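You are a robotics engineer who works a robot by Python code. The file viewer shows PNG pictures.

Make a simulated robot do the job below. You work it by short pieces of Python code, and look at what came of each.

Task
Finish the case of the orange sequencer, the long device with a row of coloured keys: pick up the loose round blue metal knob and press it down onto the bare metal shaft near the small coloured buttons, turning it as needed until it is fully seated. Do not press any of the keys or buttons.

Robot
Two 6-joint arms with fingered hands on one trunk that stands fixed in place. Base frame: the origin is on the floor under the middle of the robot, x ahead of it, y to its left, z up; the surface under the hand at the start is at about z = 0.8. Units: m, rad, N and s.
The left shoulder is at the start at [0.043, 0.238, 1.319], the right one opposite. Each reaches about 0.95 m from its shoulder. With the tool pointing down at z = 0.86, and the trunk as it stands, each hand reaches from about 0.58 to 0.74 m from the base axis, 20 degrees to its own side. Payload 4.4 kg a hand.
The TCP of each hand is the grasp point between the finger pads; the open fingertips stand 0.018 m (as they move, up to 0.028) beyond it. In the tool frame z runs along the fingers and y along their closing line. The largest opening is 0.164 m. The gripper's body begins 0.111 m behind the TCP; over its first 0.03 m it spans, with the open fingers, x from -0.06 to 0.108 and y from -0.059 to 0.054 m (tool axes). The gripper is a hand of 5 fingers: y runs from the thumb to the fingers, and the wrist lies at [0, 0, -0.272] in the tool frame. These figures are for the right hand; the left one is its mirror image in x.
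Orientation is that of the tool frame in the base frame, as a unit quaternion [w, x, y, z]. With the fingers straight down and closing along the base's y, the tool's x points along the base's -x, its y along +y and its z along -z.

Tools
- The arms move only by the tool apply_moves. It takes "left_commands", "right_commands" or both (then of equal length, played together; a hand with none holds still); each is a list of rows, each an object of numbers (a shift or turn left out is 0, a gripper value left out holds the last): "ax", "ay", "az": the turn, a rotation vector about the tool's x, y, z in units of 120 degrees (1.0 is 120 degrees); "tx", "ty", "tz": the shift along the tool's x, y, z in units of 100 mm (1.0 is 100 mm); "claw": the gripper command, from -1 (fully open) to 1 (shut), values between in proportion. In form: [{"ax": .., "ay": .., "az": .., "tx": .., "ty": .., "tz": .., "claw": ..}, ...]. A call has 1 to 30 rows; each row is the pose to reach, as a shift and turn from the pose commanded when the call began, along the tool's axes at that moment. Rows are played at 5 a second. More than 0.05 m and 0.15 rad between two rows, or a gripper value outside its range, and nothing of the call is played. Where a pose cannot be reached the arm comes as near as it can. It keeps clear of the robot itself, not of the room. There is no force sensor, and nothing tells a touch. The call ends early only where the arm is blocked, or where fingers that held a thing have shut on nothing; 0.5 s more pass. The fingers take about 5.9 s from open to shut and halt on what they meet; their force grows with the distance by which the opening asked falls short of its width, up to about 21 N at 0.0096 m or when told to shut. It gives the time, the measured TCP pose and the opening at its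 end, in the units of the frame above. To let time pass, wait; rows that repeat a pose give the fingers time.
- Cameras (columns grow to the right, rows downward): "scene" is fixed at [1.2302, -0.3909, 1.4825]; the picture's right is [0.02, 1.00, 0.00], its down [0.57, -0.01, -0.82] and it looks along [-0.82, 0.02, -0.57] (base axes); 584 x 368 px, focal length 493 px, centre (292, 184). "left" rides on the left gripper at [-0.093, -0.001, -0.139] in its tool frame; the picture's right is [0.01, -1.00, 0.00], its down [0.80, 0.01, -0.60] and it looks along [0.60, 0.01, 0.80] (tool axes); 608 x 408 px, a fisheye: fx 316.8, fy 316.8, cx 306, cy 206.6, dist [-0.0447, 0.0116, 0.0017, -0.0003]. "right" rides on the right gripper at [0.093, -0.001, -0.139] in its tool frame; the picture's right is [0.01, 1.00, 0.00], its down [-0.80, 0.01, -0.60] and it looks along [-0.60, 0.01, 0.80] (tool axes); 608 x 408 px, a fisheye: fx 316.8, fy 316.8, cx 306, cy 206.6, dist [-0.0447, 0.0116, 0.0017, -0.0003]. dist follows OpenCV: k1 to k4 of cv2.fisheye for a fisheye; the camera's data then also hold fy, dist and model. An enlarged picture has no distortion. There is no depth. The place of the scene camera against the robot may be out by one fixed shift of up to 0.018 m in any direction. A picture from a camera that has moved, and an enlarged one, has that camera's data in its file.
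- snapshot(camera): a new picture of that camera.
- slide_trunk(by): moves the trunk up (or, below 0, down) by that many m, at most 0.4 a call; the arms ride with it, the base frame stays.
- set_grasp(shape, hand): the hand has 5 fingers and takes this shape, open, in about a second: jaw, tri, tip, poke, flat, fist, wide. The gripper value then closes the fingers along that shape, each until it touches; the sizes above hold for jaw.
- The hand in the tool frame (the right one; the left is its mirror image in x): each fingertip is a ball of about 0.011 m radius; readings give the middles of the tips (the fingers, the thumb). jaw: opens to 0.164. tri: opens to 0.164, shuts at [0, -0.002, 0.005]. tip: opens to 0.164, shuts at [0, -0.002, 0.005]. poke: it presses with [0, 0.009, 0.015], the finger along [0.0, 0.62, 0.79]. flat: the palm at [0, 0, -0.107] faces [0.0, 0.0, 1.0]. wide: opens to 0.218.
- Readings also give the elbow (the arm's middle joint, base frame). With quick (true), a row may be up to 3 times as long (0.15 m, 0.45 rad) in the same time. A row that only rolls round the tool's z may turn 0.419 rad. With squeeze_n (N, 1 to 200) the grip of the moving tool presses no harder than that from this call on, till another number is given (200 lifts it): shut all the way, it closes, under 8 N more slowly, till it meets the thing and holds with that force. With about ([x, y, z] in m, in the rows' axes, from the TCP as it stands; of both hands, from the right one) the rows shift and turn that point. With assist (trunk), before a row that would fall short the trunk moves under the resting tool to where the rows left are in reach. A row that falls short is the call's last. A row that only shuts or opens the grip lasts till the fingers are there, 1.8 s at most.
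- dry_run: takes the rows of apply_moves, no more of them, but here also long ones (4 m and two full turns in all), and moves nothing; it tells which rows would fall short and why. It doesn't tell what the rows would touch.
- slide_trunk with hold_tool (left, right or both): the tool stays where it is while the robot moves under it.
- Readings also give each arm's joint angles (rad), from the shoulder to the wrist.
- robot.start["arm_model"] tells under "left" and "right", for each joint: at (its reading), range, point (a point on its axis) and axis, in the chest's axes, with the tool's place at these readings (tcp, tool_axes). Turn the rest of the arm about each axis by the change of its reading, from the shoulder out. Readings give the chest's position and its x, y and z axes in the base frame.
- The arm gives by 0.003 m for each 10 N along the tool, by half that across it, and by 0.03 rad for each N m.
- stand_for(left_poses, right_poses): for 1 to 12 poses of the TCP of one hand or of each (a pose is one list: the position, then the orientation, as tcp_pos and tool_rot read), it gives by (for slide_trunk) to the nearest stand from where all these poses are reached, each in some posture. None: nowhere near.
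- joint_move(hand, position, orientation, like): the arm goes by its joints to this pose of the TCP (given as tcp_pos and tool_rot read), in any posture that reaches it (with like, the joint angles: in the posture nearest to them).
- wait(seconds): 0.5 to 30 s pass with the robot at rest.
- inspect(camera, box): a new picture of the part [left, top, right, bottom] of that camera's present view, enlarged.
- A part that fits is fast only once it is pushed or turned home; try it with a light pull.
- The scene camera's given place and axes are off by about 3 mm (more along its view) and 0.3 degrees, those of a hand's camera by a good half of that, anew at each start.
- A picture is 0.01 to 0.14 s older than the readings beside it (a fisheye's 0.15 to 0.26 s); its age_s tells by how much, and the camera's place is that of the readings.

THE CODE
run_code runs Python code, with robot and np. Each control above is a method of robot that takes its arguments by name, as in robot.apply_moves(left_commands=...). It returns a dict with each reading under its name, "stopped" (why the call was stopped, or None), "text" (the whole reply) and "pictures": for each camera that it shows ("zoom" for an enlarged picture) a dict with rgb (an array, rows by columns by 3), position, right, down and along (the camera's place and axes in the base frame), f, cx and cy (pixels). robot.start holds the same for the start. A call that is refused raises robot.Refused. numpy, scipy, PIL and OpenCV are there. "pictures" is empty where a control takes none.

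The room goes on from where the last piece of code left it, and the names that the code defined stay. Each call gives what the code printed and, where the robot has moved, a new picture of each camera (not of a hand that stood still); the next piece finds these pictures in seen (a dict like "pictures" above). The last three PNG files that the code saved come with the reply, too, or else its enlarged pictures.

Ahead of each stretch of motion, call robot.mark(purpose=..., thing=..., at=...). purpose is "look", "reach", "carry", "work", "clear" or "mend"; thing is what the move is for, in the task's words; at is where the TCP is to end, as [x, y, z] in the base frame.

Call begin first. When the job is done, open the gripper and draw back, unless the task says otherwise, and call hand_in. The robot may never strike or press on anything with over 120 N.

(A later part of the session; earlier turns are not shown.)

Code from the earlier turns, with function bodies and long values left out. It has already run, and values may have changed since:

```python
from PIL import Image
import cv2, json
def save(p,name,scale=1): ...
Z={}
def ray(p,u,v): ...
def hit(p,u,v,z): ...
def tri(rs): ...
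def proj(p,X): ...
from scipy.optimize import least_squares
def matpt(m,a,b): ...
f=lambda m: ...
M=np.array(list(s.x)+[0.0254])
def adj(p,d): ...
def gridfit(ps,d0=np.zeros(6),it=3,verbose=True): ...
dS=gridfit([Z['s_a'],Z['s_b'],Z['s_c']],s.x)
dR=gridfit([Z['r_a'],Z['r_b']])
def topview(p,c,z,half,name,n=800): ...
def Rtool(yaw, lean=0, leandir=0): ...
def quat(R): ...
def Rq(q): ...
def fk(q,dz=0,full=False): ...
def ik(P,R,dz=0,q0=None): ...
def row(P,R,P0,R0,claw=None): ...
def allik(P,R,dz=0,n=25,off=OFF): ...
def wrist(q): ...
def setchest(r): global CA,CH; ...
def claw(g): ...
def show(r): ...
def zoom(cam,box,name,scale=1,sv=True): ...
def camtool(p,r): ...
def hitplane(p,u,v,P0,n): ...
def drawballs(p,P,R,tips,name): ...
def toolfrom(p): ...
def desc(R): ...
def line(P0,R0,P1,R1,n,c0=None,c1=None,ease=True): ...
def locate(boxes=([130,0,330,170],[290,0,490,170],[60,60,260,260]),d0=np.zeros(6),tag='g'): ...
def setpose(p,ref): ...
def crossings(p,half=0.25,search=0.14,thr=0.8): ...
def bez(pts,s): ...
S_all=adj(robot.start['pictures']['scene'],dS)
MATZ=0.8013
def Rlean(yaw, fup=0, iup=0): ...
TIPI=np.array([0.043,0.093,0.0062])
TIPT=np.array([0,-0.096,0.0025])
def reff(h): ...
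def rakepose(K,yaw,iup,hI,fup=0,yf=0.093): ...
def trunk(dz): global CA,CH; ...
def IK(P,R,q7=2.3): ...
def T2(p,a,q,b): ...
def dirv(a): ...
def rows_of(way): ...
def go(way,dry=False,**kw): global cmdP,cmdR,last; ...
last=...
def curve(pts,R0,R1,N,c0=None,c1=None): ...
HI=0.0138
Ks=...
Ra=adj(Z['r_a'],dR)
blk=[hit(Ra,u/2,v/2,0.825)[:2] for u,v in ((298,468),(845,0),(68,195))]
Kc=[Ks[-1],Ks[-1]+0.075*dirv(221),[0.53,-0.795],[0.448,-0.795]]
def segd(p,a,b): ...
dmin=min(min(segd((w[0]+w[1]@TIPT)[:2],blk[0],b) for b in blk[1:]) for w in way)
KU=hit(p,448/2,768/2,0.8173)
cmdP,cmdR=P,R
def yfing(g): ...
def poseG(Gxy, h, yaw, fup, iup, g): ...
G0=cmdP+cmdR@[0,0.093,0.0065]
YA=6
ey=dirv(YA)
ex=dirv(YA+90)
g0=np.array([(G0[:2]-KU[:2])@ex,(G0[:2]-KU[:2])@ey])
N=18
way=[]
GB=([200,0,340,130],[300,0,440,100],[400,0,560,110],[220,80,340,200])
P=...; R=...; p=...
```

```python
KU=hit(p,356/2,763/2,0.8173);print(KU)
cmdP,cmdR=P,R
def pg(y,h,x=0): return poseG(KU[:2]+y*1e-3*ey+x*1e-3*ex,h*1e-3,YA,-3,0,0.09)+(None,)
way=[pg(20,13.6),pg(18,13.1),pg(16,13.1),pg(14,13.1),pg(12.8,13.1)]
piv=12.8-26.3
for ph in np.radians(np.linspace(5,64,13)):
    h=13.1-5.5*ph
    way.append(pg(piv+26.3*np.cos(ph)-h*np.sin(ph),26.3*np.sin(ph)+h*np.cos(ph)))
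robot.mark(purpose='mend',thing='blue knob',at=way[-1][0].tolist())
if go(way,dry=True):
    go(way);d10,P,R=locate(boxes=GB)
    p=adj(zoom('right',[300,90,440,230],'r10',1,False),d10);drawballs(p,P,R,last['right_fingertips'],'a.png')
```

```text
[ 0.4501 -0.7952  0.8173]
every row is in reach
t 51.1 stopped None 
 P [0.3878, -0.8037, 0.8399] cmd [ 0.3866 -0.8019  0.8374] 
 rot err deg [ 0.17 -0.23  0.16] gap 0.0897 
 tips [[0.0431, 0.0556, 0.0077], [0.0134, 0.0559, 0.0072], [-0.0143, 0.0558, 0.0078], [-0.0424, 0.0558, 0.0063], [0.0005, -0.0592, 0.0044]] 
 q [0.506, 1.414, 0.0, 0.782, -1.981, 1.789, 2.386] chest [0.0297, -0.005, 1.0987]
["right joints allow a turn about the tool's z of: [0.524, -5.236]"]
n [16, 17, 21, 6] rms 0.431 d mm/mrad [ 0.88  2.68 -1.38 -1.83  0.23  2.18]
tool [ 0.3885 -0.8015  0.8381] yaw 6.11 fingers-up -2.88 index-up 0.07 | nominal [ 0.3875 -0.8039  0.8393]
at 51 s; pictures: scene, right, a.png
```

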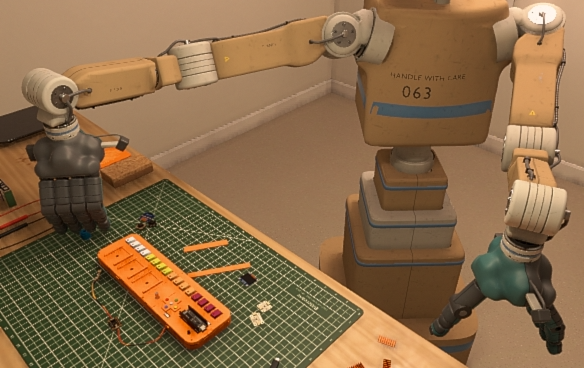

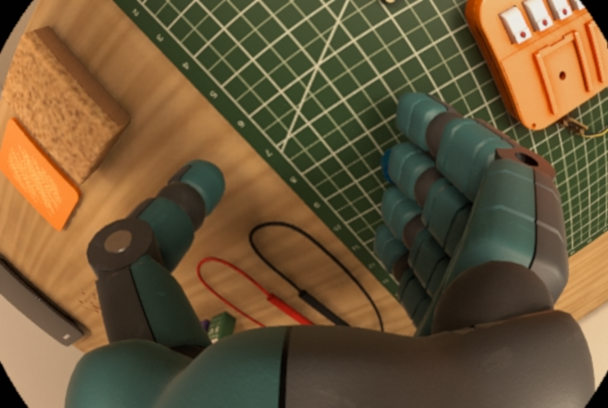

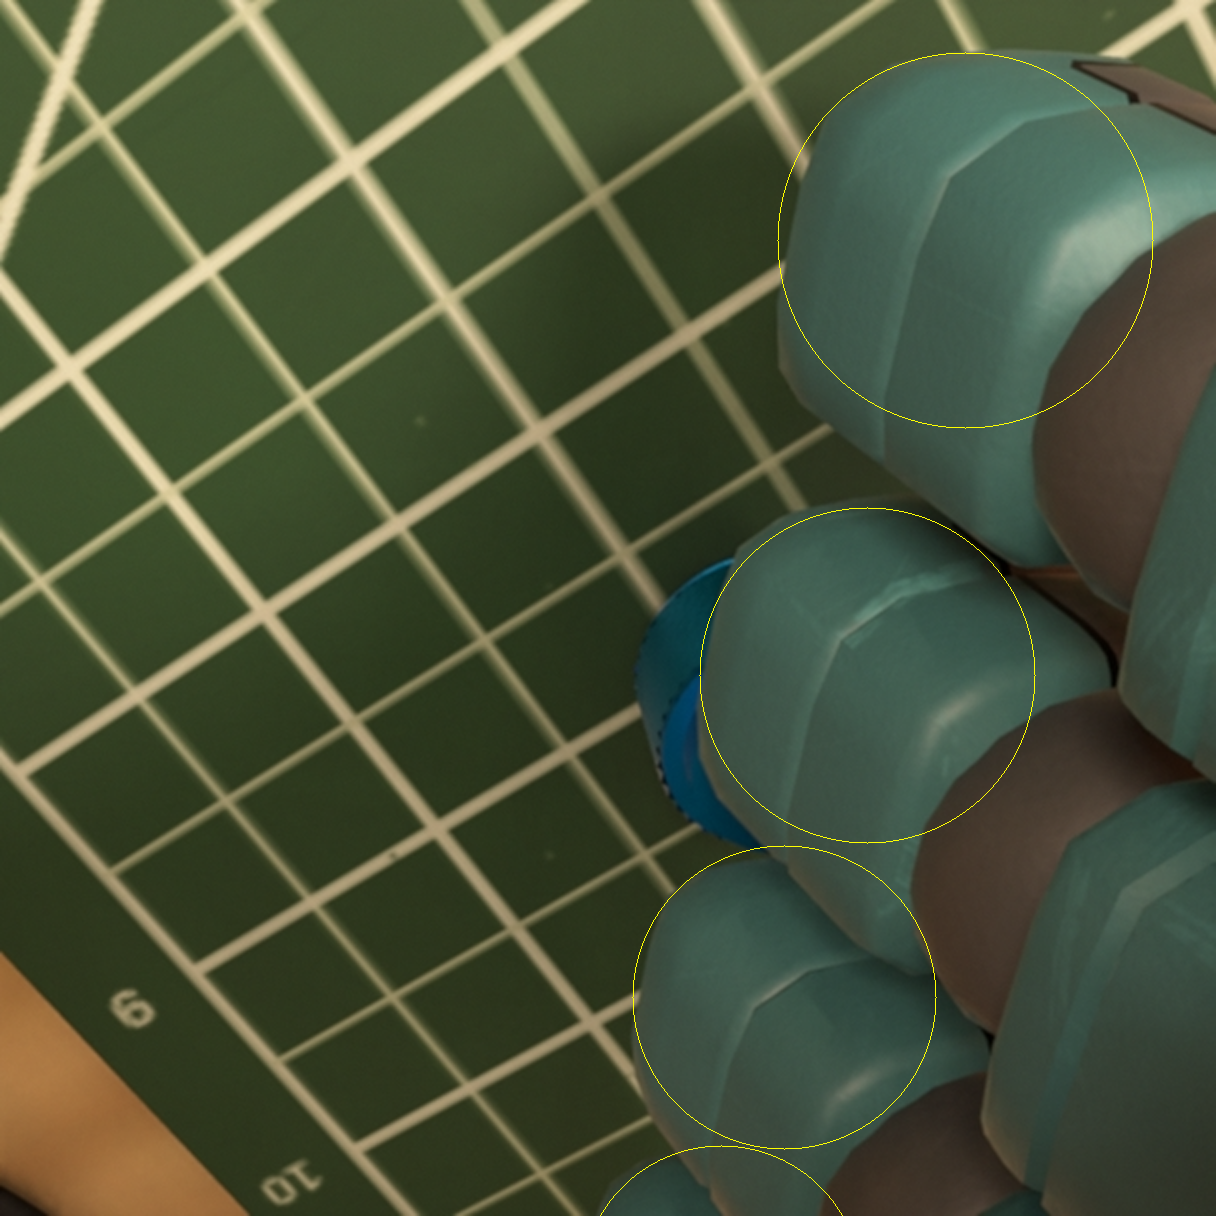

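```python
def knobcirc(top,axis):
    # top: centre of the pointer face; axis: unit vector from the bore end toward the pointer face
    axis=np.array(axis,float);axis/=np.linalg.norm(axis);u=np.cross(axis,[1,0.3,0.2]);u/=np.linalg.norm(u);v=np.cross(axis,u);t=np.linspace(0,2*np.pi,73)
    return [np.array(top)-axis*d+r*(np.outer(np.cos(t),u)+np.outer(np.sin(t),v)) for d,r in ((0.0006,0.010),(0.013,0.010),(0.016,0.008),(0.016,0.003))]
def drawknob(p,top,axis,name,sc=2):
    im=cv2.resize(np.asarray(p['rgb']).astype(np.uint8),None,fx=sc,fy=sc,interpolation=cv2.INTER_CUBIC)
    for c in knobcirc(top,axis): cv2.polylines(im,[(proj(p,c)*sc*16-8).astype(np.int32)],False,(255,255,0),1,cv2.LINE_AA,4)
    Image.fromarray(im).save(name)
X=hit(p,635/2,670/2,MATZ+0.0006);K10=np.r_[X[:2]+0.01*ey,MATZ];K10[:2]-=ex*((K10[:2]-KU[:2])@ex);print(K10,(K10-KU)[:2]@ey)
drawknob(p,K10,[0,0,-1],'a.png')
c=proj(S_all,K10+[0,0,0.01]);q=adj(zoom('scene',[c[0]-24,c[1]-15,c[0]+24,c[1]+15],'s10',1,False),dS);drawknob(q,K10,[0,0,-1],'b.png')
G=P+R@[0,0.056,0.0068];print('groove rel knob',(G-K10)[:2]@ey,(G-K10)[:2]@ex,G[2]-MATZ)
```

```text
[ 0.444  -0.7959  0.8013] -0.006171799165211622
groove rel knob -0.0001416460232963946 0.0003702309525091535 0.027232789637197108
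at 51 s; pictures: a.png, b.png
```

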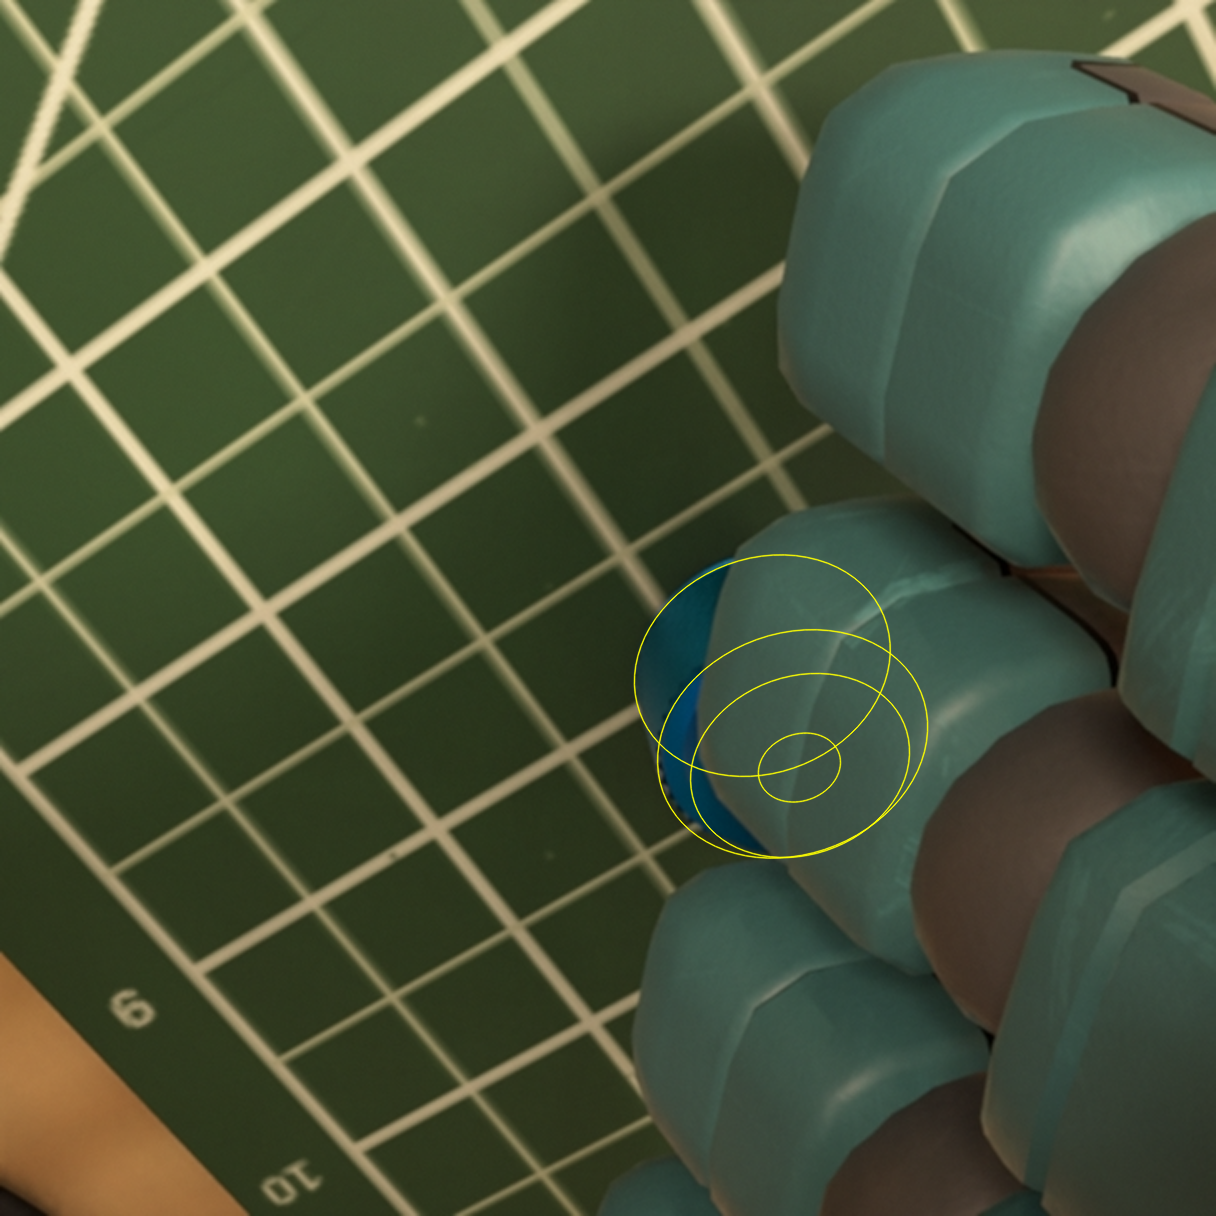

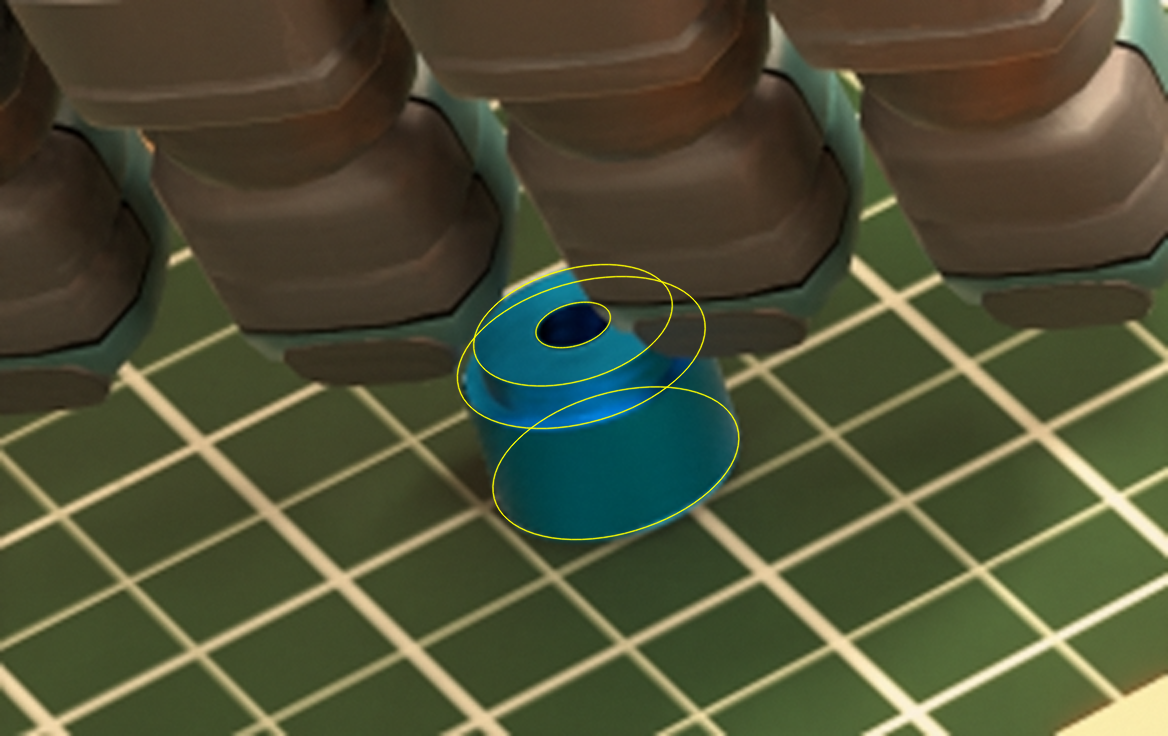

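```python
cmdP,cmdR=P,R
KU=K10.copy()
way=[pg(7,28),pg(15,26.5),pg(20,22),pg(21,17),pg(19.5,14)]
E=matpt(M,24.05,6.3)[:2]
Kc=[KU[:2],KU[:2]+0.05*dirv(166),E-0.045*dirv(222),E];N=24
for k in range(1,N+1):
    u=k/N;s=u-0.7*np.sin(2*np.pi*u)/(2*np.pi)
    K=bez(Kc,s);yaw=np.interp(s,[0,0.2,0.9,1],[6,6,40,42]);dK=bez(Kc,min(s+0.01,1))-bez(Kc,s-0.01)
    Pw,Rw=poseG(K+0.0162*dirv(yaw),0.0138,yaw,-3,0,0.09);way.append((Pw,Rw,None))
    if k%3==0: print(K.round(3),round(np.degrees(np.arctan2(dK[1],dK[0]))%360),round(yaw+180),(Pw+Rw@[0,-0.059,0.003]).round(3))
dmin=min(min(segd((w[0]+w[1]@[0,-0.059,0.003])[:2],blk[0],b) for b in blk[1:]) for w in way);print('thumb-block',dmin)
robot.mark(purpose='mend',thing='blue knob',at=way[-1][0].tolist())
if dmin>0.027 and go(way,dry=True):
    go(way)
    zoom('right',[280,90,440,250],'r11',2)
```

```text
[ 0.437 -0.794] 166 186 [ 0.339 -0.805  0.825]
[ 0.425 -0.791] 166 186 [ 0.327 -0.801  0.825]
[ 0.406 -0.787] 168 191 [ 0.309 -0.805  0.825]
[ 0.385 -0.784] 179 201 [ 0.292 -0.818  0.825]
[ 0.365 -0.786] 197 210 [ 0.28  -0.836  0.825]
[ 0.35  -0.793] 212 218 [ 0.273 -0.854  0.825]
[ 0.341 -0.799] 219 221 [ 0.267 -0.864  0.825]
[ 0.336 -0.803] 222 222 [ 0.263 -0.869  0.825]
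thumb-block 0.04319786167599556
every row is in reach
t 57.2 stopped None 
 P [0.3055, -0.8317, 0.8252] cmd [ 0.3072 -0.8297  0.8245] 
 rot err deg [-0.12  0.33 -0.57] gap 0.0897 
 tips [[0.0431, 0.0556, 0.0077], [0.0134, 0.0559, 0.0072], [-0.0143, 0.0558, 0.0078], [-0.0424, 0.0558, 0.0063], [0.0005, -0.0592, 0.0044]] 
 q [-0.047, 1.642, 0.0, 0.939, -1.492, 1.517, 1.773] chest [0.0282, -0.0053, 1.0989]
["right joints allow a turn about the tool's z of: [1.222, -4.712]"]
at 57 s; pictures: scene, right, r11.png
```

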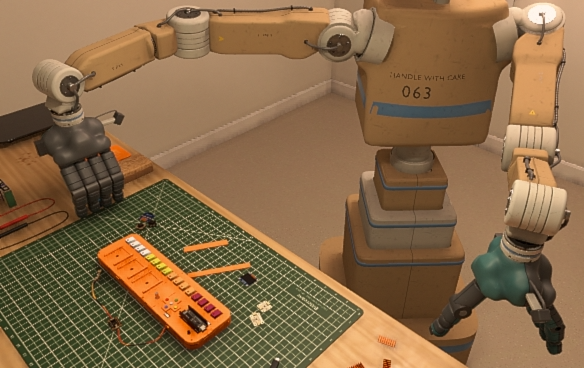

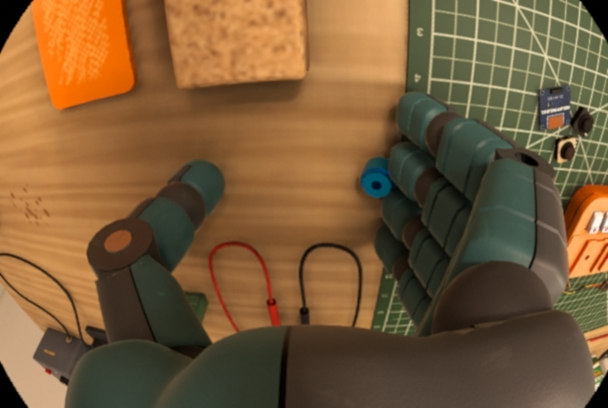

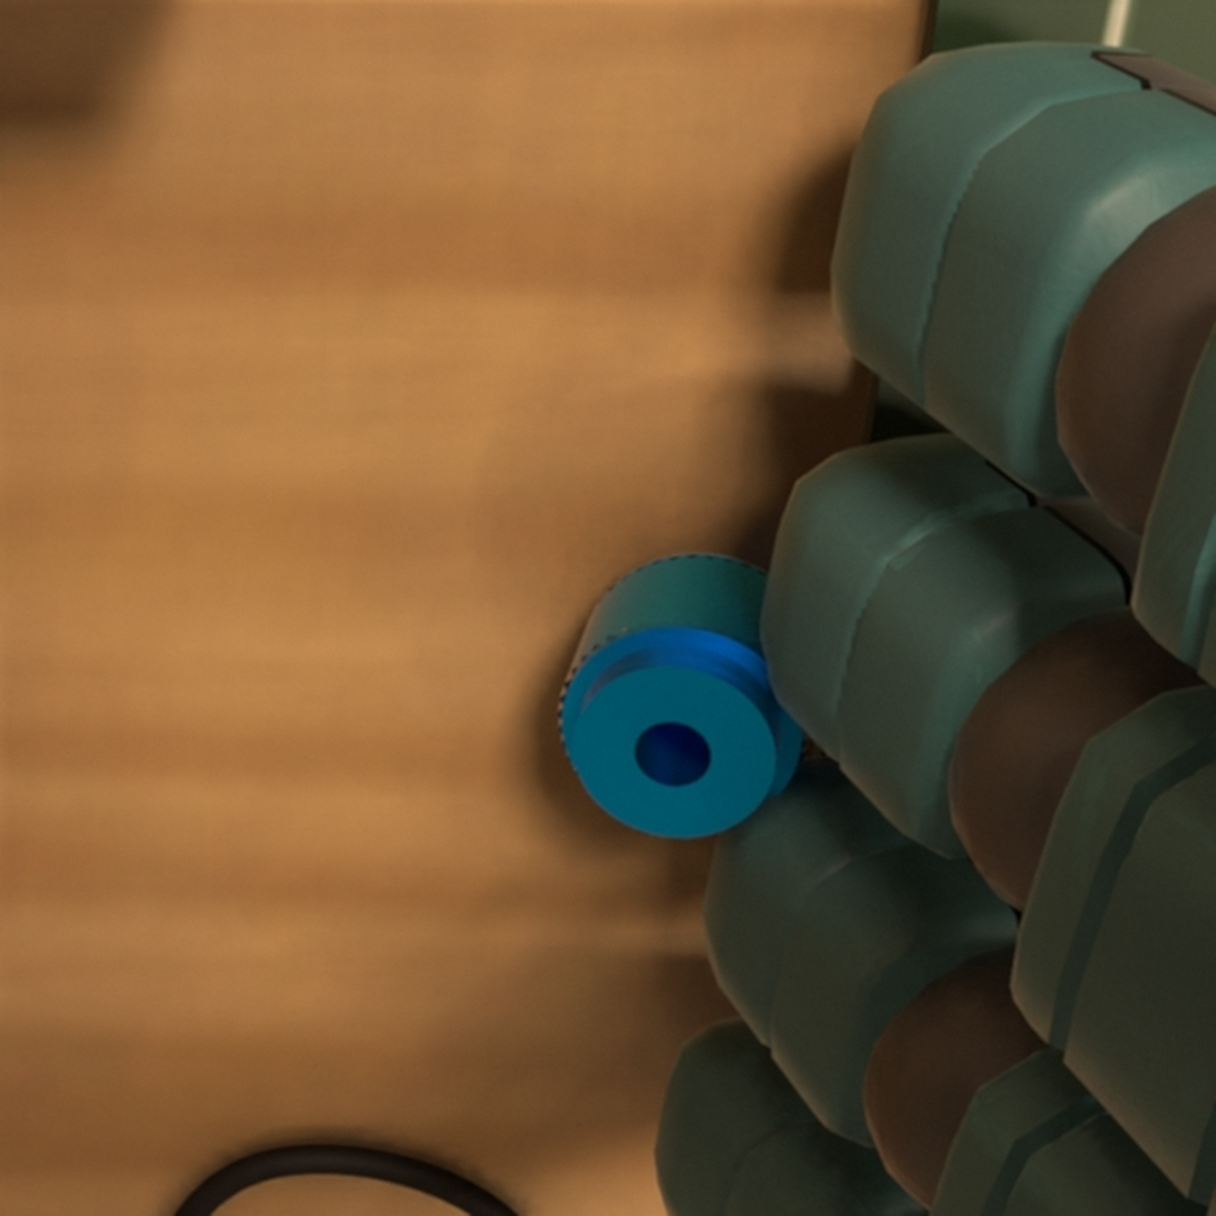

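```python
d11,P,R=locate(boxes=([420,0,540,100],[500,0,608,110],[540,100,608,200]))
p=adj(zoom('right',[345,146,409,210],'r11k',2),d11)
def ab(X):
    d=(np.array(X)[:2]-M[:2])/0.0254;return np.array([d@dirv(np.degrees(M[3])),d@dirv(np.degrees(M[3])+90)])
def fitknob(obs,top0,axis0,prior=None):
    # obs: list of (picture, circle index or 'c<idx>' for centre, points in 2x pixels)
    axis0=np.array(axis0,float)/np.linalg.norm(axis0);u=np.cross(axis0,[1,0.3,0.2]);u/=np.linalg.norm(u);v=np.cross(axis0,u)
    def un(x):
        a=axis0+u*x[3]+v*x[4];return np.array(top0)+x[:3]*1e-3,a/np.linalg.norm(a)
    def fn(x):
        t,a=un(x);cs=knobcirc(t,a);out=[]
        for pic,ci,pts in obs:
            pts=np.array(pts,float).reshape(-1,2)/2
            if ci=='top': out+=list(2*(proj(pic,t)-pts[0]))
            elif ci=='bore': out+=list(2*(proj(pic,t-0.016*a)-pts[0]))
            else:
                c=proj(pic,cs[ci]);A=c[:-1];D=c[1:]-A
                for q in pts:
                    s=np.clip(((q-A)*D).sum(1)/(D*D).sum(1),0,1);dd=np.linalg.norm(A+D*s[:,None]-q,axis=1);i=dd.argmin()
                    out.append(dd[i]*np.sign(D[i,0]*(q-A[i])[1]-D[i,1]*(q-A[i])[0]))
        if prior: out+=list(prior(t,a))
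        return np.array(out)
    s=least_squares(fn,np.zeros(5),diff_step=None,x_scale=[1,1,1,.05,.05]);t,a=un(s.x)
    print('top',t,'axis',a,'tilt %.1f toward %.0f'%(np.degrees(np.arccos(abs(a[2]))),np.degrees(np.arctan2(a[1]*np.sign(a[2]),a[0]*np.sign(a[2])))%360),'rms',np.sqrt(np.mean(s.fun**2)).round(2));return t,a
p11=adj(Z['r11'],d11)
t,a=fitknob([(p11,'bore',(673,753)),(p11,2,[(676,666),(776,755),(685,838),(577,745)]),(p11,1,[(675,628),(560,712),(803,745)]),(p11,0,[(700,553),(640,570),(760,566)])],np.r_[E,0.80],[0.15,0.15,-1])
drawknob(p,t,a,'a.png');c=knobcirc(t,a)[0];print(ab(t),c[:,2].min(),c[:,2].max(),ab(c[c[:,2].argmax()]))
G=P+R@[0,0.056,0.0068];print(G,ab(G),'knob-frame height',-(G-t)@a,'radial',np.linalg.norm(np.cross(G-t,a)))
```

```text
n [26, 75, 9] rms 0.274 d mm/mrad [-0.85  1.64 -1.83 -0.2  -3.33  2.07]
tool [ 0.3058 -0.8301  0.8235] yaw 41.55 fingers-up -3.21 index-up 0.08 | nominal [ 0.306  -0.8318  0.8251]
top [ 0.3392 -0.8011  0.7997] axis [ 0.2085  0.2251 -0.9518] tilt 17.9 toward 227 rms 0.77
[23.9114  6.3137] 0.7971762790343206 0.8033123788344594 [23.5442  6.2998]
[ 0.3474 -0.7933  0.8136] [23.4658  6.3237] knob-frame height 0.009760356075153654 radial 0.015036050209267663
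at 57 s; pictures: r11k.png, a.png
```

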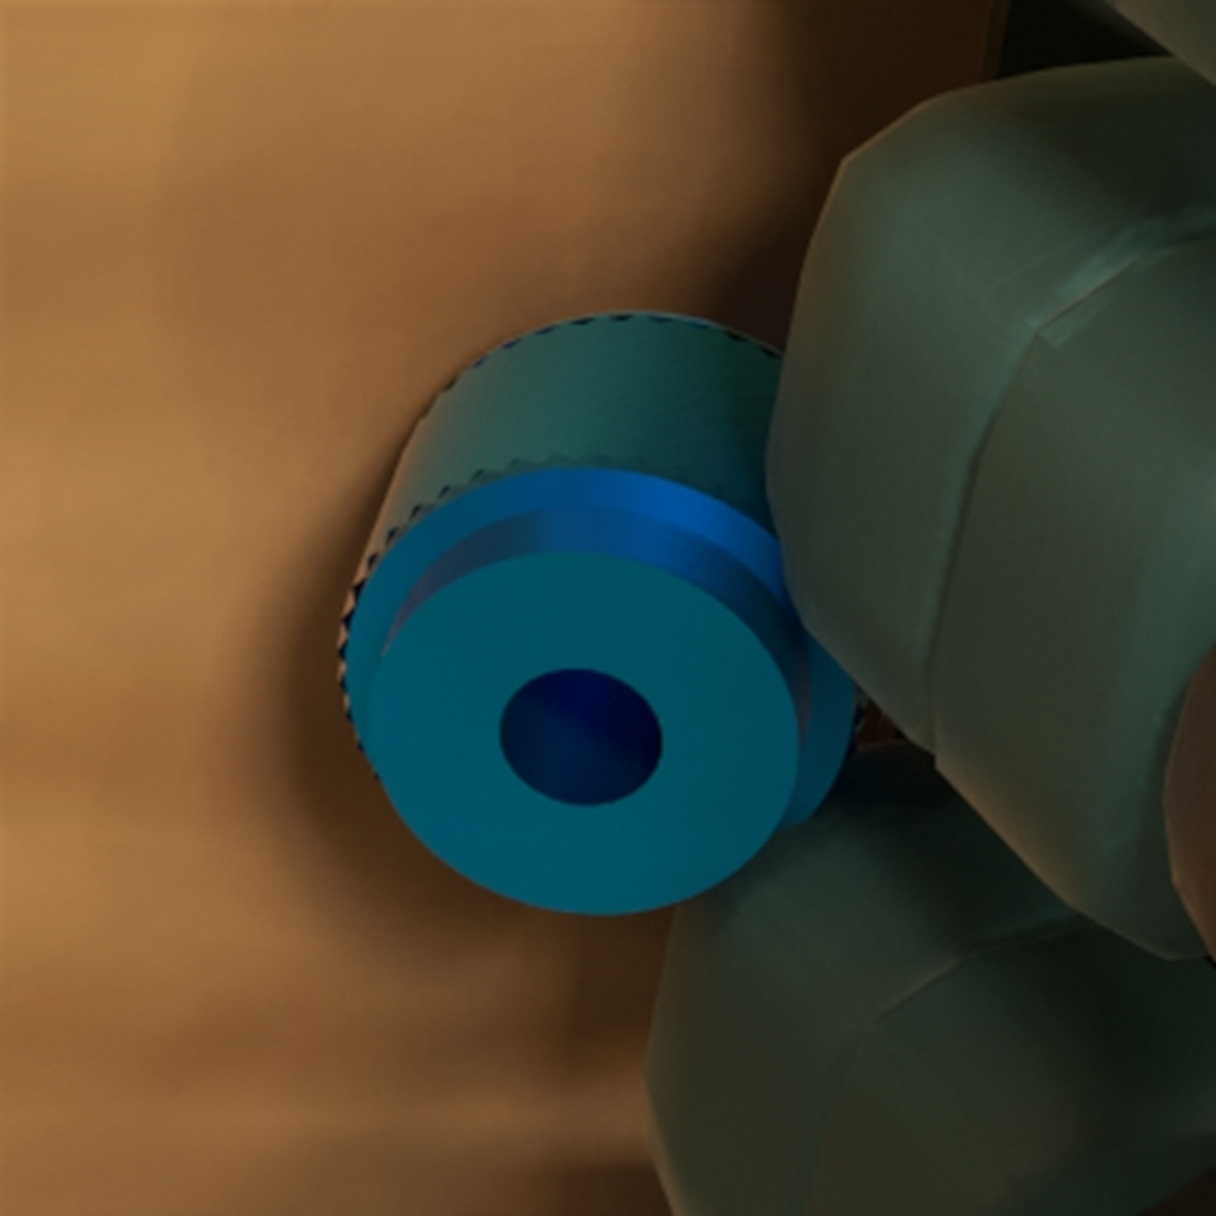

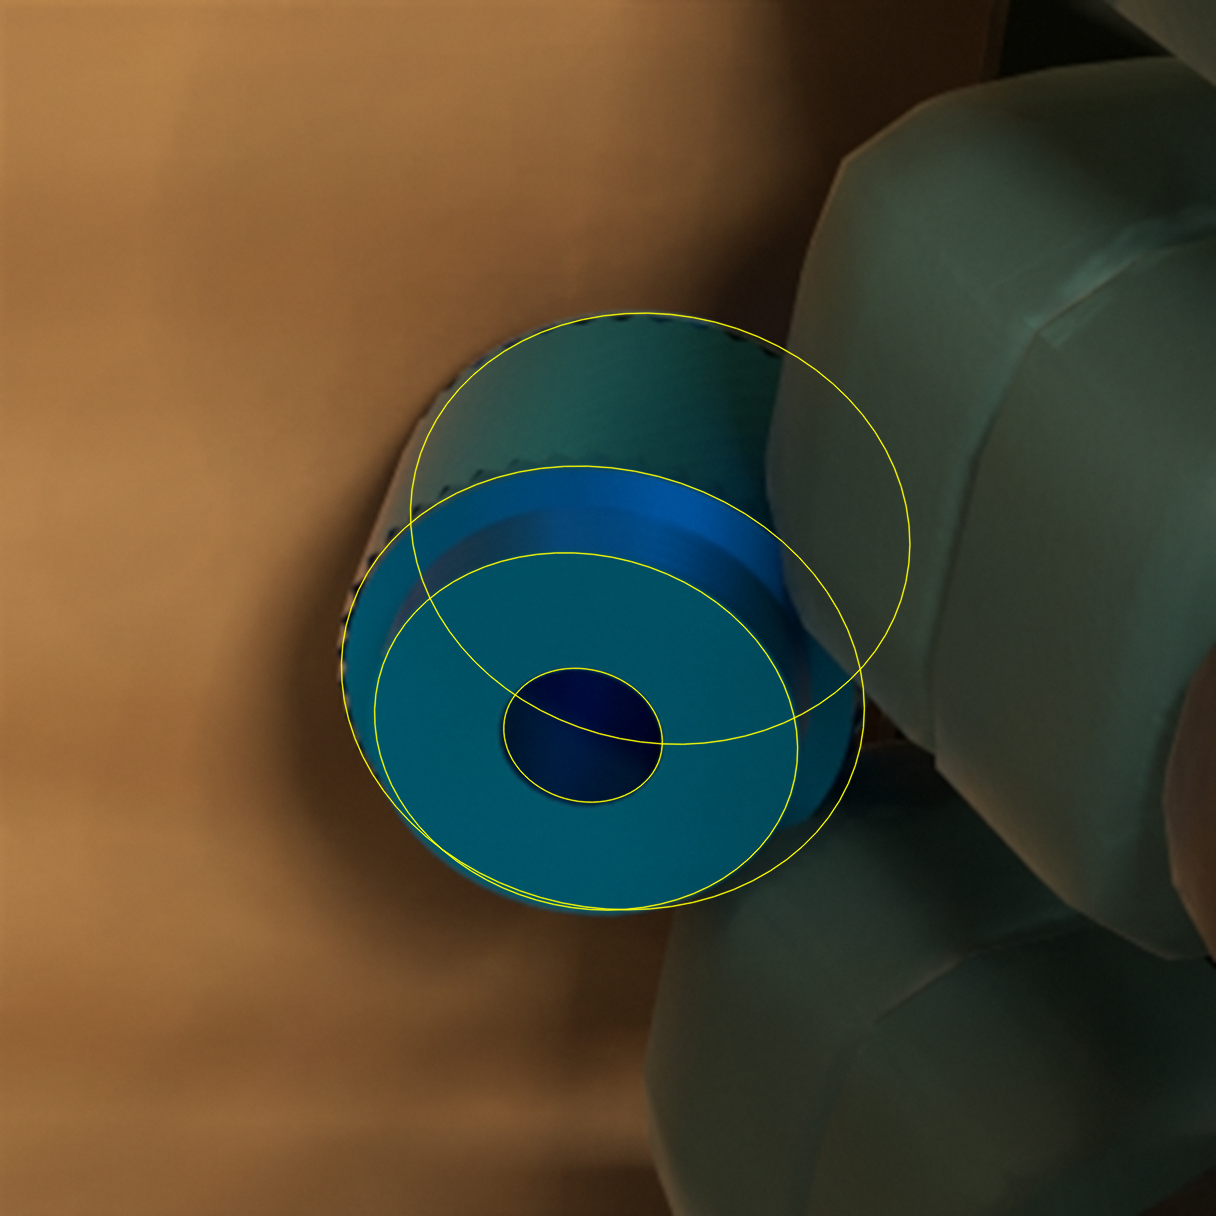

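```python
cmdP,cmdR=P,R
TABZ=0.7983;YA=42;ey=dirv(YA);ex=dirv(YA+90)
ph0=np.radians(17.9);rr=0.0252
def arcpt(ph,h): return np.array([rr*np.cos(ph)-h*np.sin(ph),rr*np.sin(ph)+h*np.cos(ph)])
a0=arcpt(ph0,0.0095);print(a0,G[2]-TABZ)
way=[]
for ph in np.radians(np.linspace(21,68,12)):
    d=arcpt(ph,0.0095-0.0025*(ph-ph0))-a0
    way.append((cmdP+np.r_[d[0]*ey,d[1]],cmdR,None))
for y,z in ((0.004,0.028),(0.010,0.028),(0.016,0.025),(0.018,0.020),(0.018,0.0185)):
    d=np.array([y,z])-a0;way.append((cmdP+np.r_[d[0]*ey,d[1]],cmdR,None))
robot.mark(purpose='mend',thing='blue knob',at=way[-1][0].tolist())
if go(way,dry=True):
    r=go(way)
    if 'right' in r['pictures']: save(r['pictures']['right'],'a.png',2)
    zoom('right',[280,90,440,250],'r12',2)
```

```text
[0.0211 0.0168] 0.015271300805715371
every row is in reach
t 61.7 stopped None 
 P [0.3019, -0.8336, 0.828] cmd [ 0.3035 -0.8322  0.8252] 
 rot err deg [-0.14  0.17 -0.11] gap 0.0897 
 tips [[0.0431, 0.0556, 0.0077], [0.0134, 0.0559, 0.0072], [-0.0143, 0.0558, 0.0078], [-0.0424, 0.0558, 0.0063], [0.0005, -0.0592, 0.0044]] 
 q [-0.073, 1.658, 0.0, 0.937, -1.466, 1.506, 1.766] chest [0.0282, -0.0053, 1.0989]
["right joints allow a turn about the tool's z of: [1.222, -4.712]"]
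at 62 s; pictures: scene, right, r12.png
```

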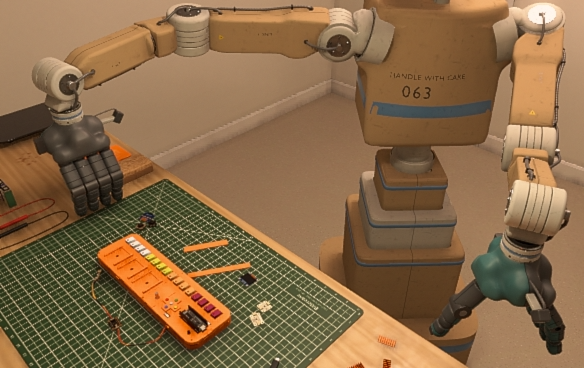

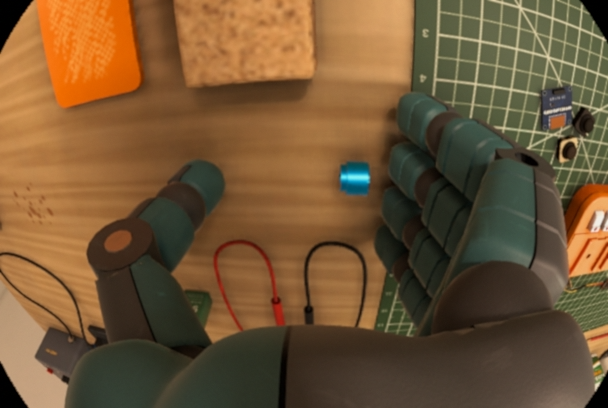

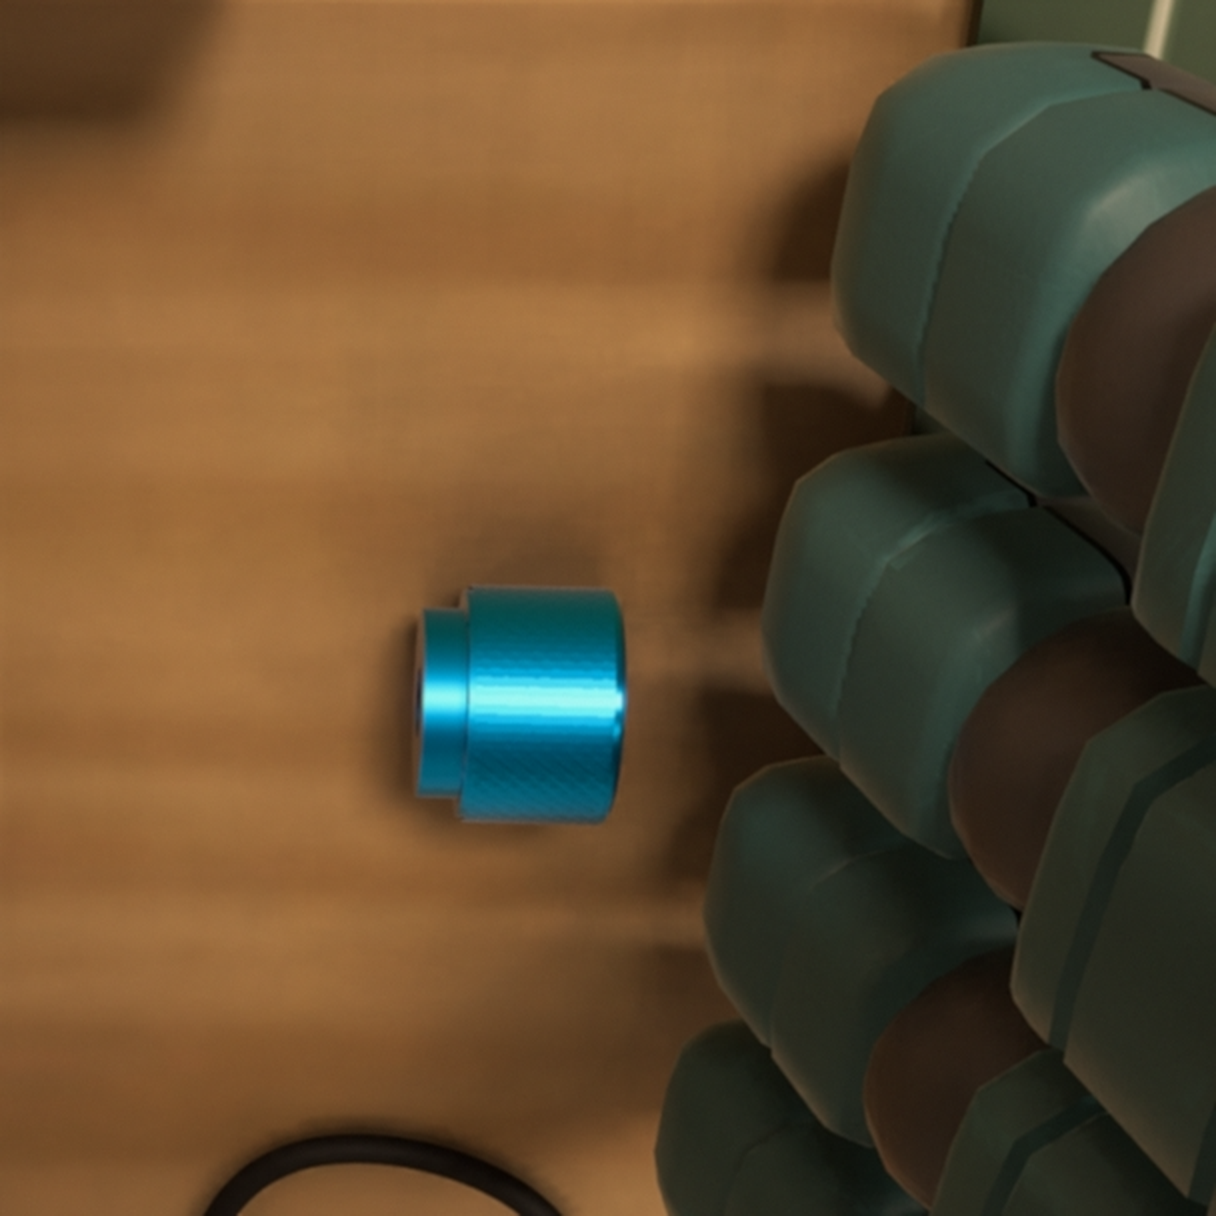

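```python
p2=zoom('right',[280,90,440,250],'r12b',1,False)
def bluec(p):
    im=np.asarray(p['rgb']).astype(int);m=(im[...,2]-im[...,0]>60);yy,xx=np.nonzero(m);return xx.mean(),yy.mean()
print(bluec(Z['r12']),bluec(p2))
GB=([420,0,540,100],[500,0,608,110],[540,100,608,200])
d12,P,R=locate(boxes=GB);p12=adj(Z['r12'],d12)
ax0=np.r_[ey,0]
t,a=fitknob([(p12,2,[(424,608),(417,797)]),(p12,1,[(468,587),(461,822),(470,700)]),(p12,0,[(610,589),(601,822),(621,700)])],np.r_[E-0.008*ey,0.8083],ax0,prior=lambda t,a:[a[2]*500,(t[2]-0.8083)*3000])
drawknob(p12,t,a,'a.png')
G=P+R@[0,0.056,0.0068];print((G-t)[:2]@ey,(G-t)[:2]@ex,G[2]-TABZ,ab(t),np.degrees(np.arctan2(a[1],a[0])))
c=proj(S_all,t);zoom('scene',[c[0]-32,c[1]-20,c[0]+32,c[1]+20],'s12',2);
```

```text
(np.float64(261.8398181433707), np.float64(355.00401776274055)) (np.float64(261.7819971870605), np.float64(355.5247214107974))
n [26, 75, 9] rms 0.27 d mm/mrad [ 0.36  0.75 -2.02 -0.94 -1.26  2.24]
tool [ 0.3029 -0.8324  0.8256] yaw 41.53 fingers-up -3.29 index-up 0.06 | nominal [ 0.3022 -0.8331  0.8274]
top [ 0.3309 -0.8103  0.8083] axis [ 0.7299  0.6835 -0.    ] tilt 90.0 toward 223 rms 1.2
0.0199375194754748 0.0018521352760068562 0.01725836483097698 [24.3981  6.3382] 43.118226514781135
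at 62 s; pictures: a.png, s12.png
```

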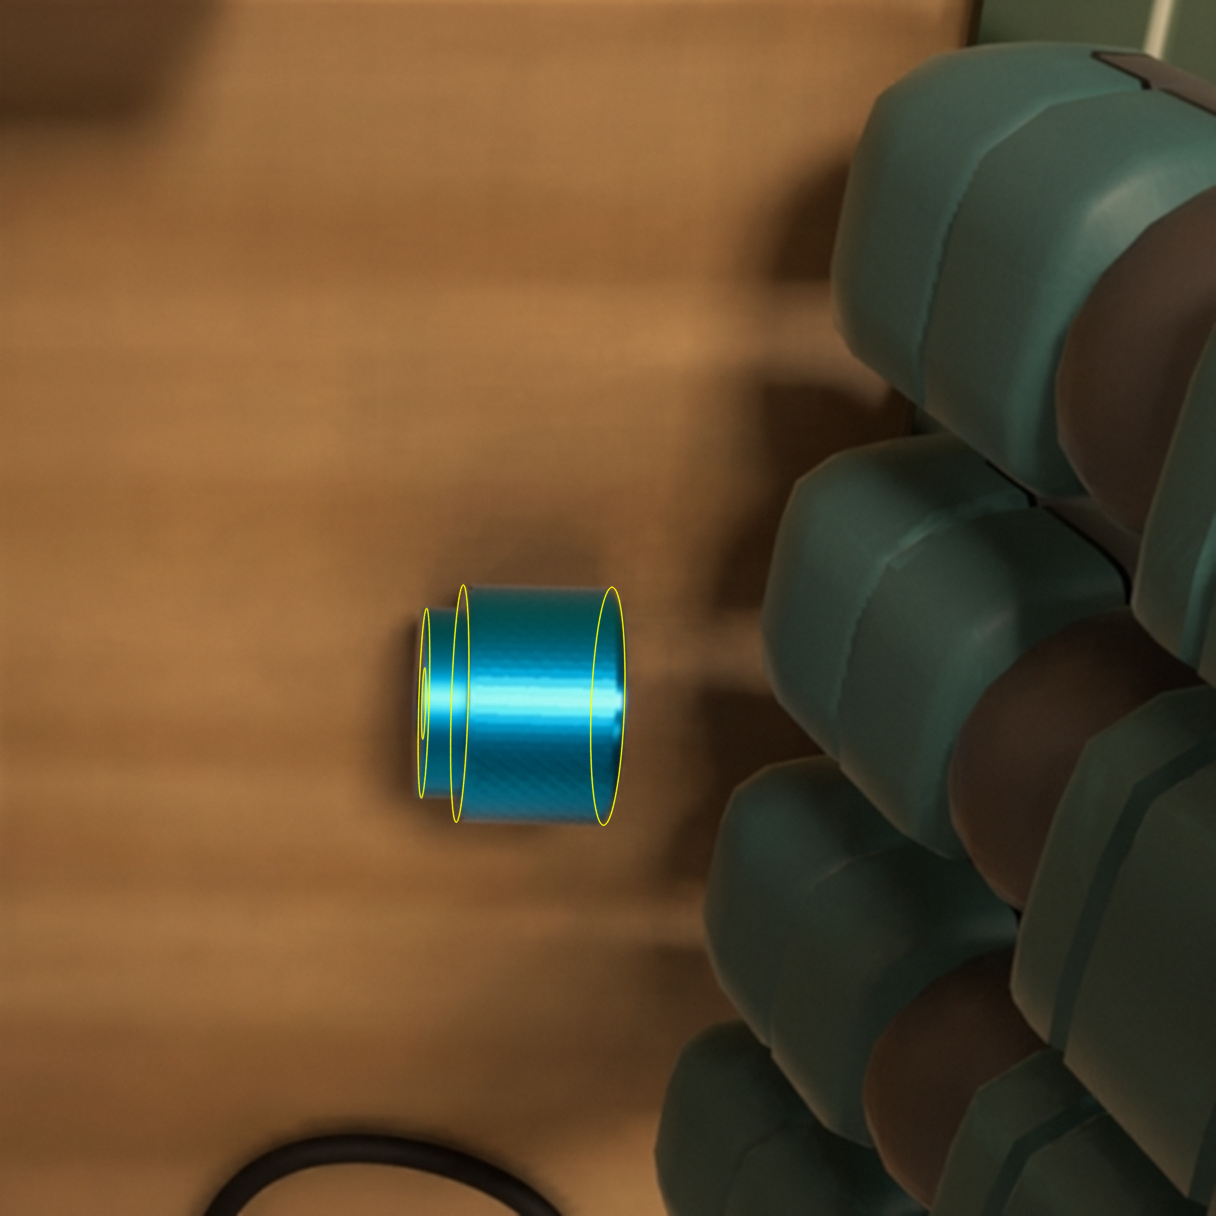

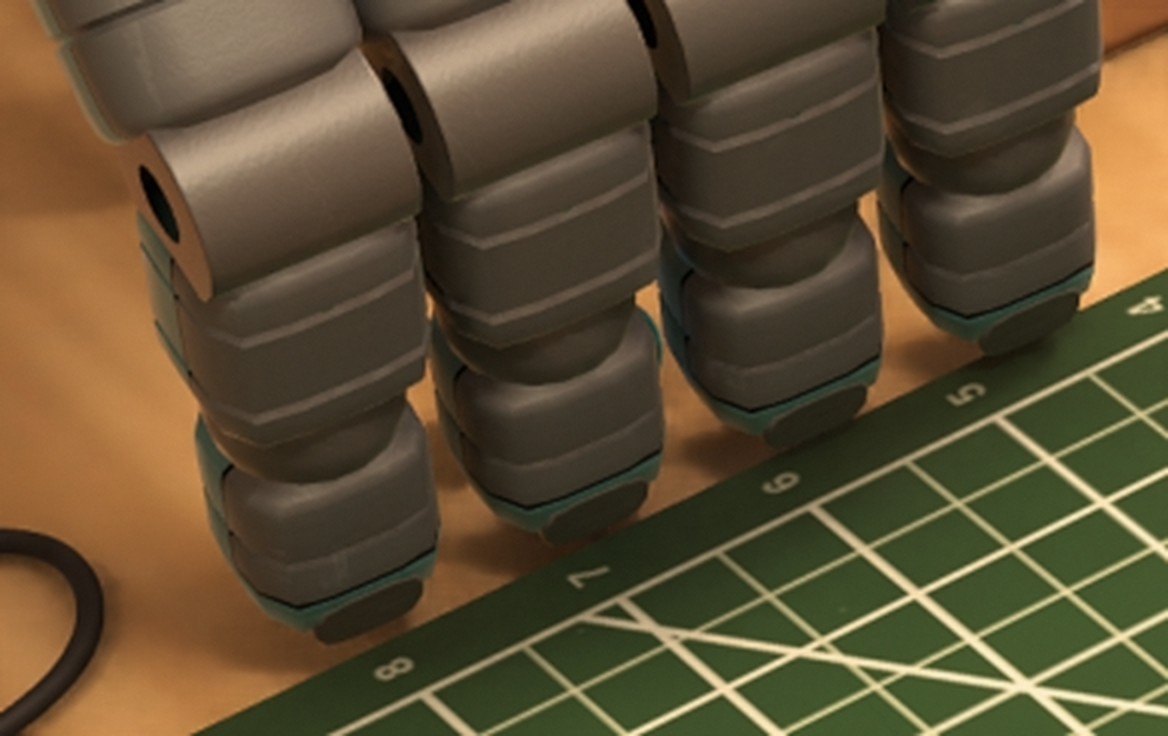

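```python
cmdP,cmdR=P,R
YA=43;ey=dirv(YA);ex=dirv(YA+90);KS=t.copy()
def pt_(y,h): return poseG(KS[:2]+y*1e-3*ey+0.0004*ex,h*1e-3+TABZ-MATZ,YA,-3,0,0.09)+(None,)
way=[pt_(17,17),pt_(14,16),pt_(12,14.5),pt_(10,13.8),pt_(8.3,13.8)]
piv=8.3-23.0
for ph in np.radians(np.linspace(5,66,13)):
    h=13.8-5.5*ph
    if ph<np.radians(33.7): y,z=piv+23*np.cos(ph)-h*np.sin(ph),23*np.sin(ph)+h*np.cos(ph)
    else: y,z=piv-3.6+26*np.cos(ph)-(h-2)*np.sin(ph),26*np.sin(ph)+(h-2)*np.cos(ph)
    way.append(pt_(y,z))
print(y,z)
way+=[pt_(y+3,z+0.5),pt_(y+7,z)]
robot.mark(purpose='mend',thing='blue knob',at=way[-1][0].tolist())
if go(way,dry=True):
    r=go(way)
    zoom('right',[280,90,440,250],'r13',2)
```

```text
-12.71687515500374 25.974775906506103
every row is in reach
t 66.3 stopped None 
 P [0.2855, -0.8534, 0.8357] cmd [ 0.2858 -0.8518  0.8337] 
 rot err deg [ 0.09 -0.09 -0.03] gap 0.0897 
 tips [[0.0431, 0.0556, 0.0077], [0.0134, 0.0559, 0.0072], [-0.0143, 0.0558, 0.0078], [-0.0424, 0.0558, 0.0063], [0.0005, -0.0592, 0.0044]] 
 q [-0.066, 1.66, 0.0, 0.848, -1.459, 1.518, 1.655] chest [0.0281, -0.0055, 1.0989]
["right joints allow a turn about the tool's z of: [1.222, -4.538]"]
at 66 s; pictures: scene, right, r13.png
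```

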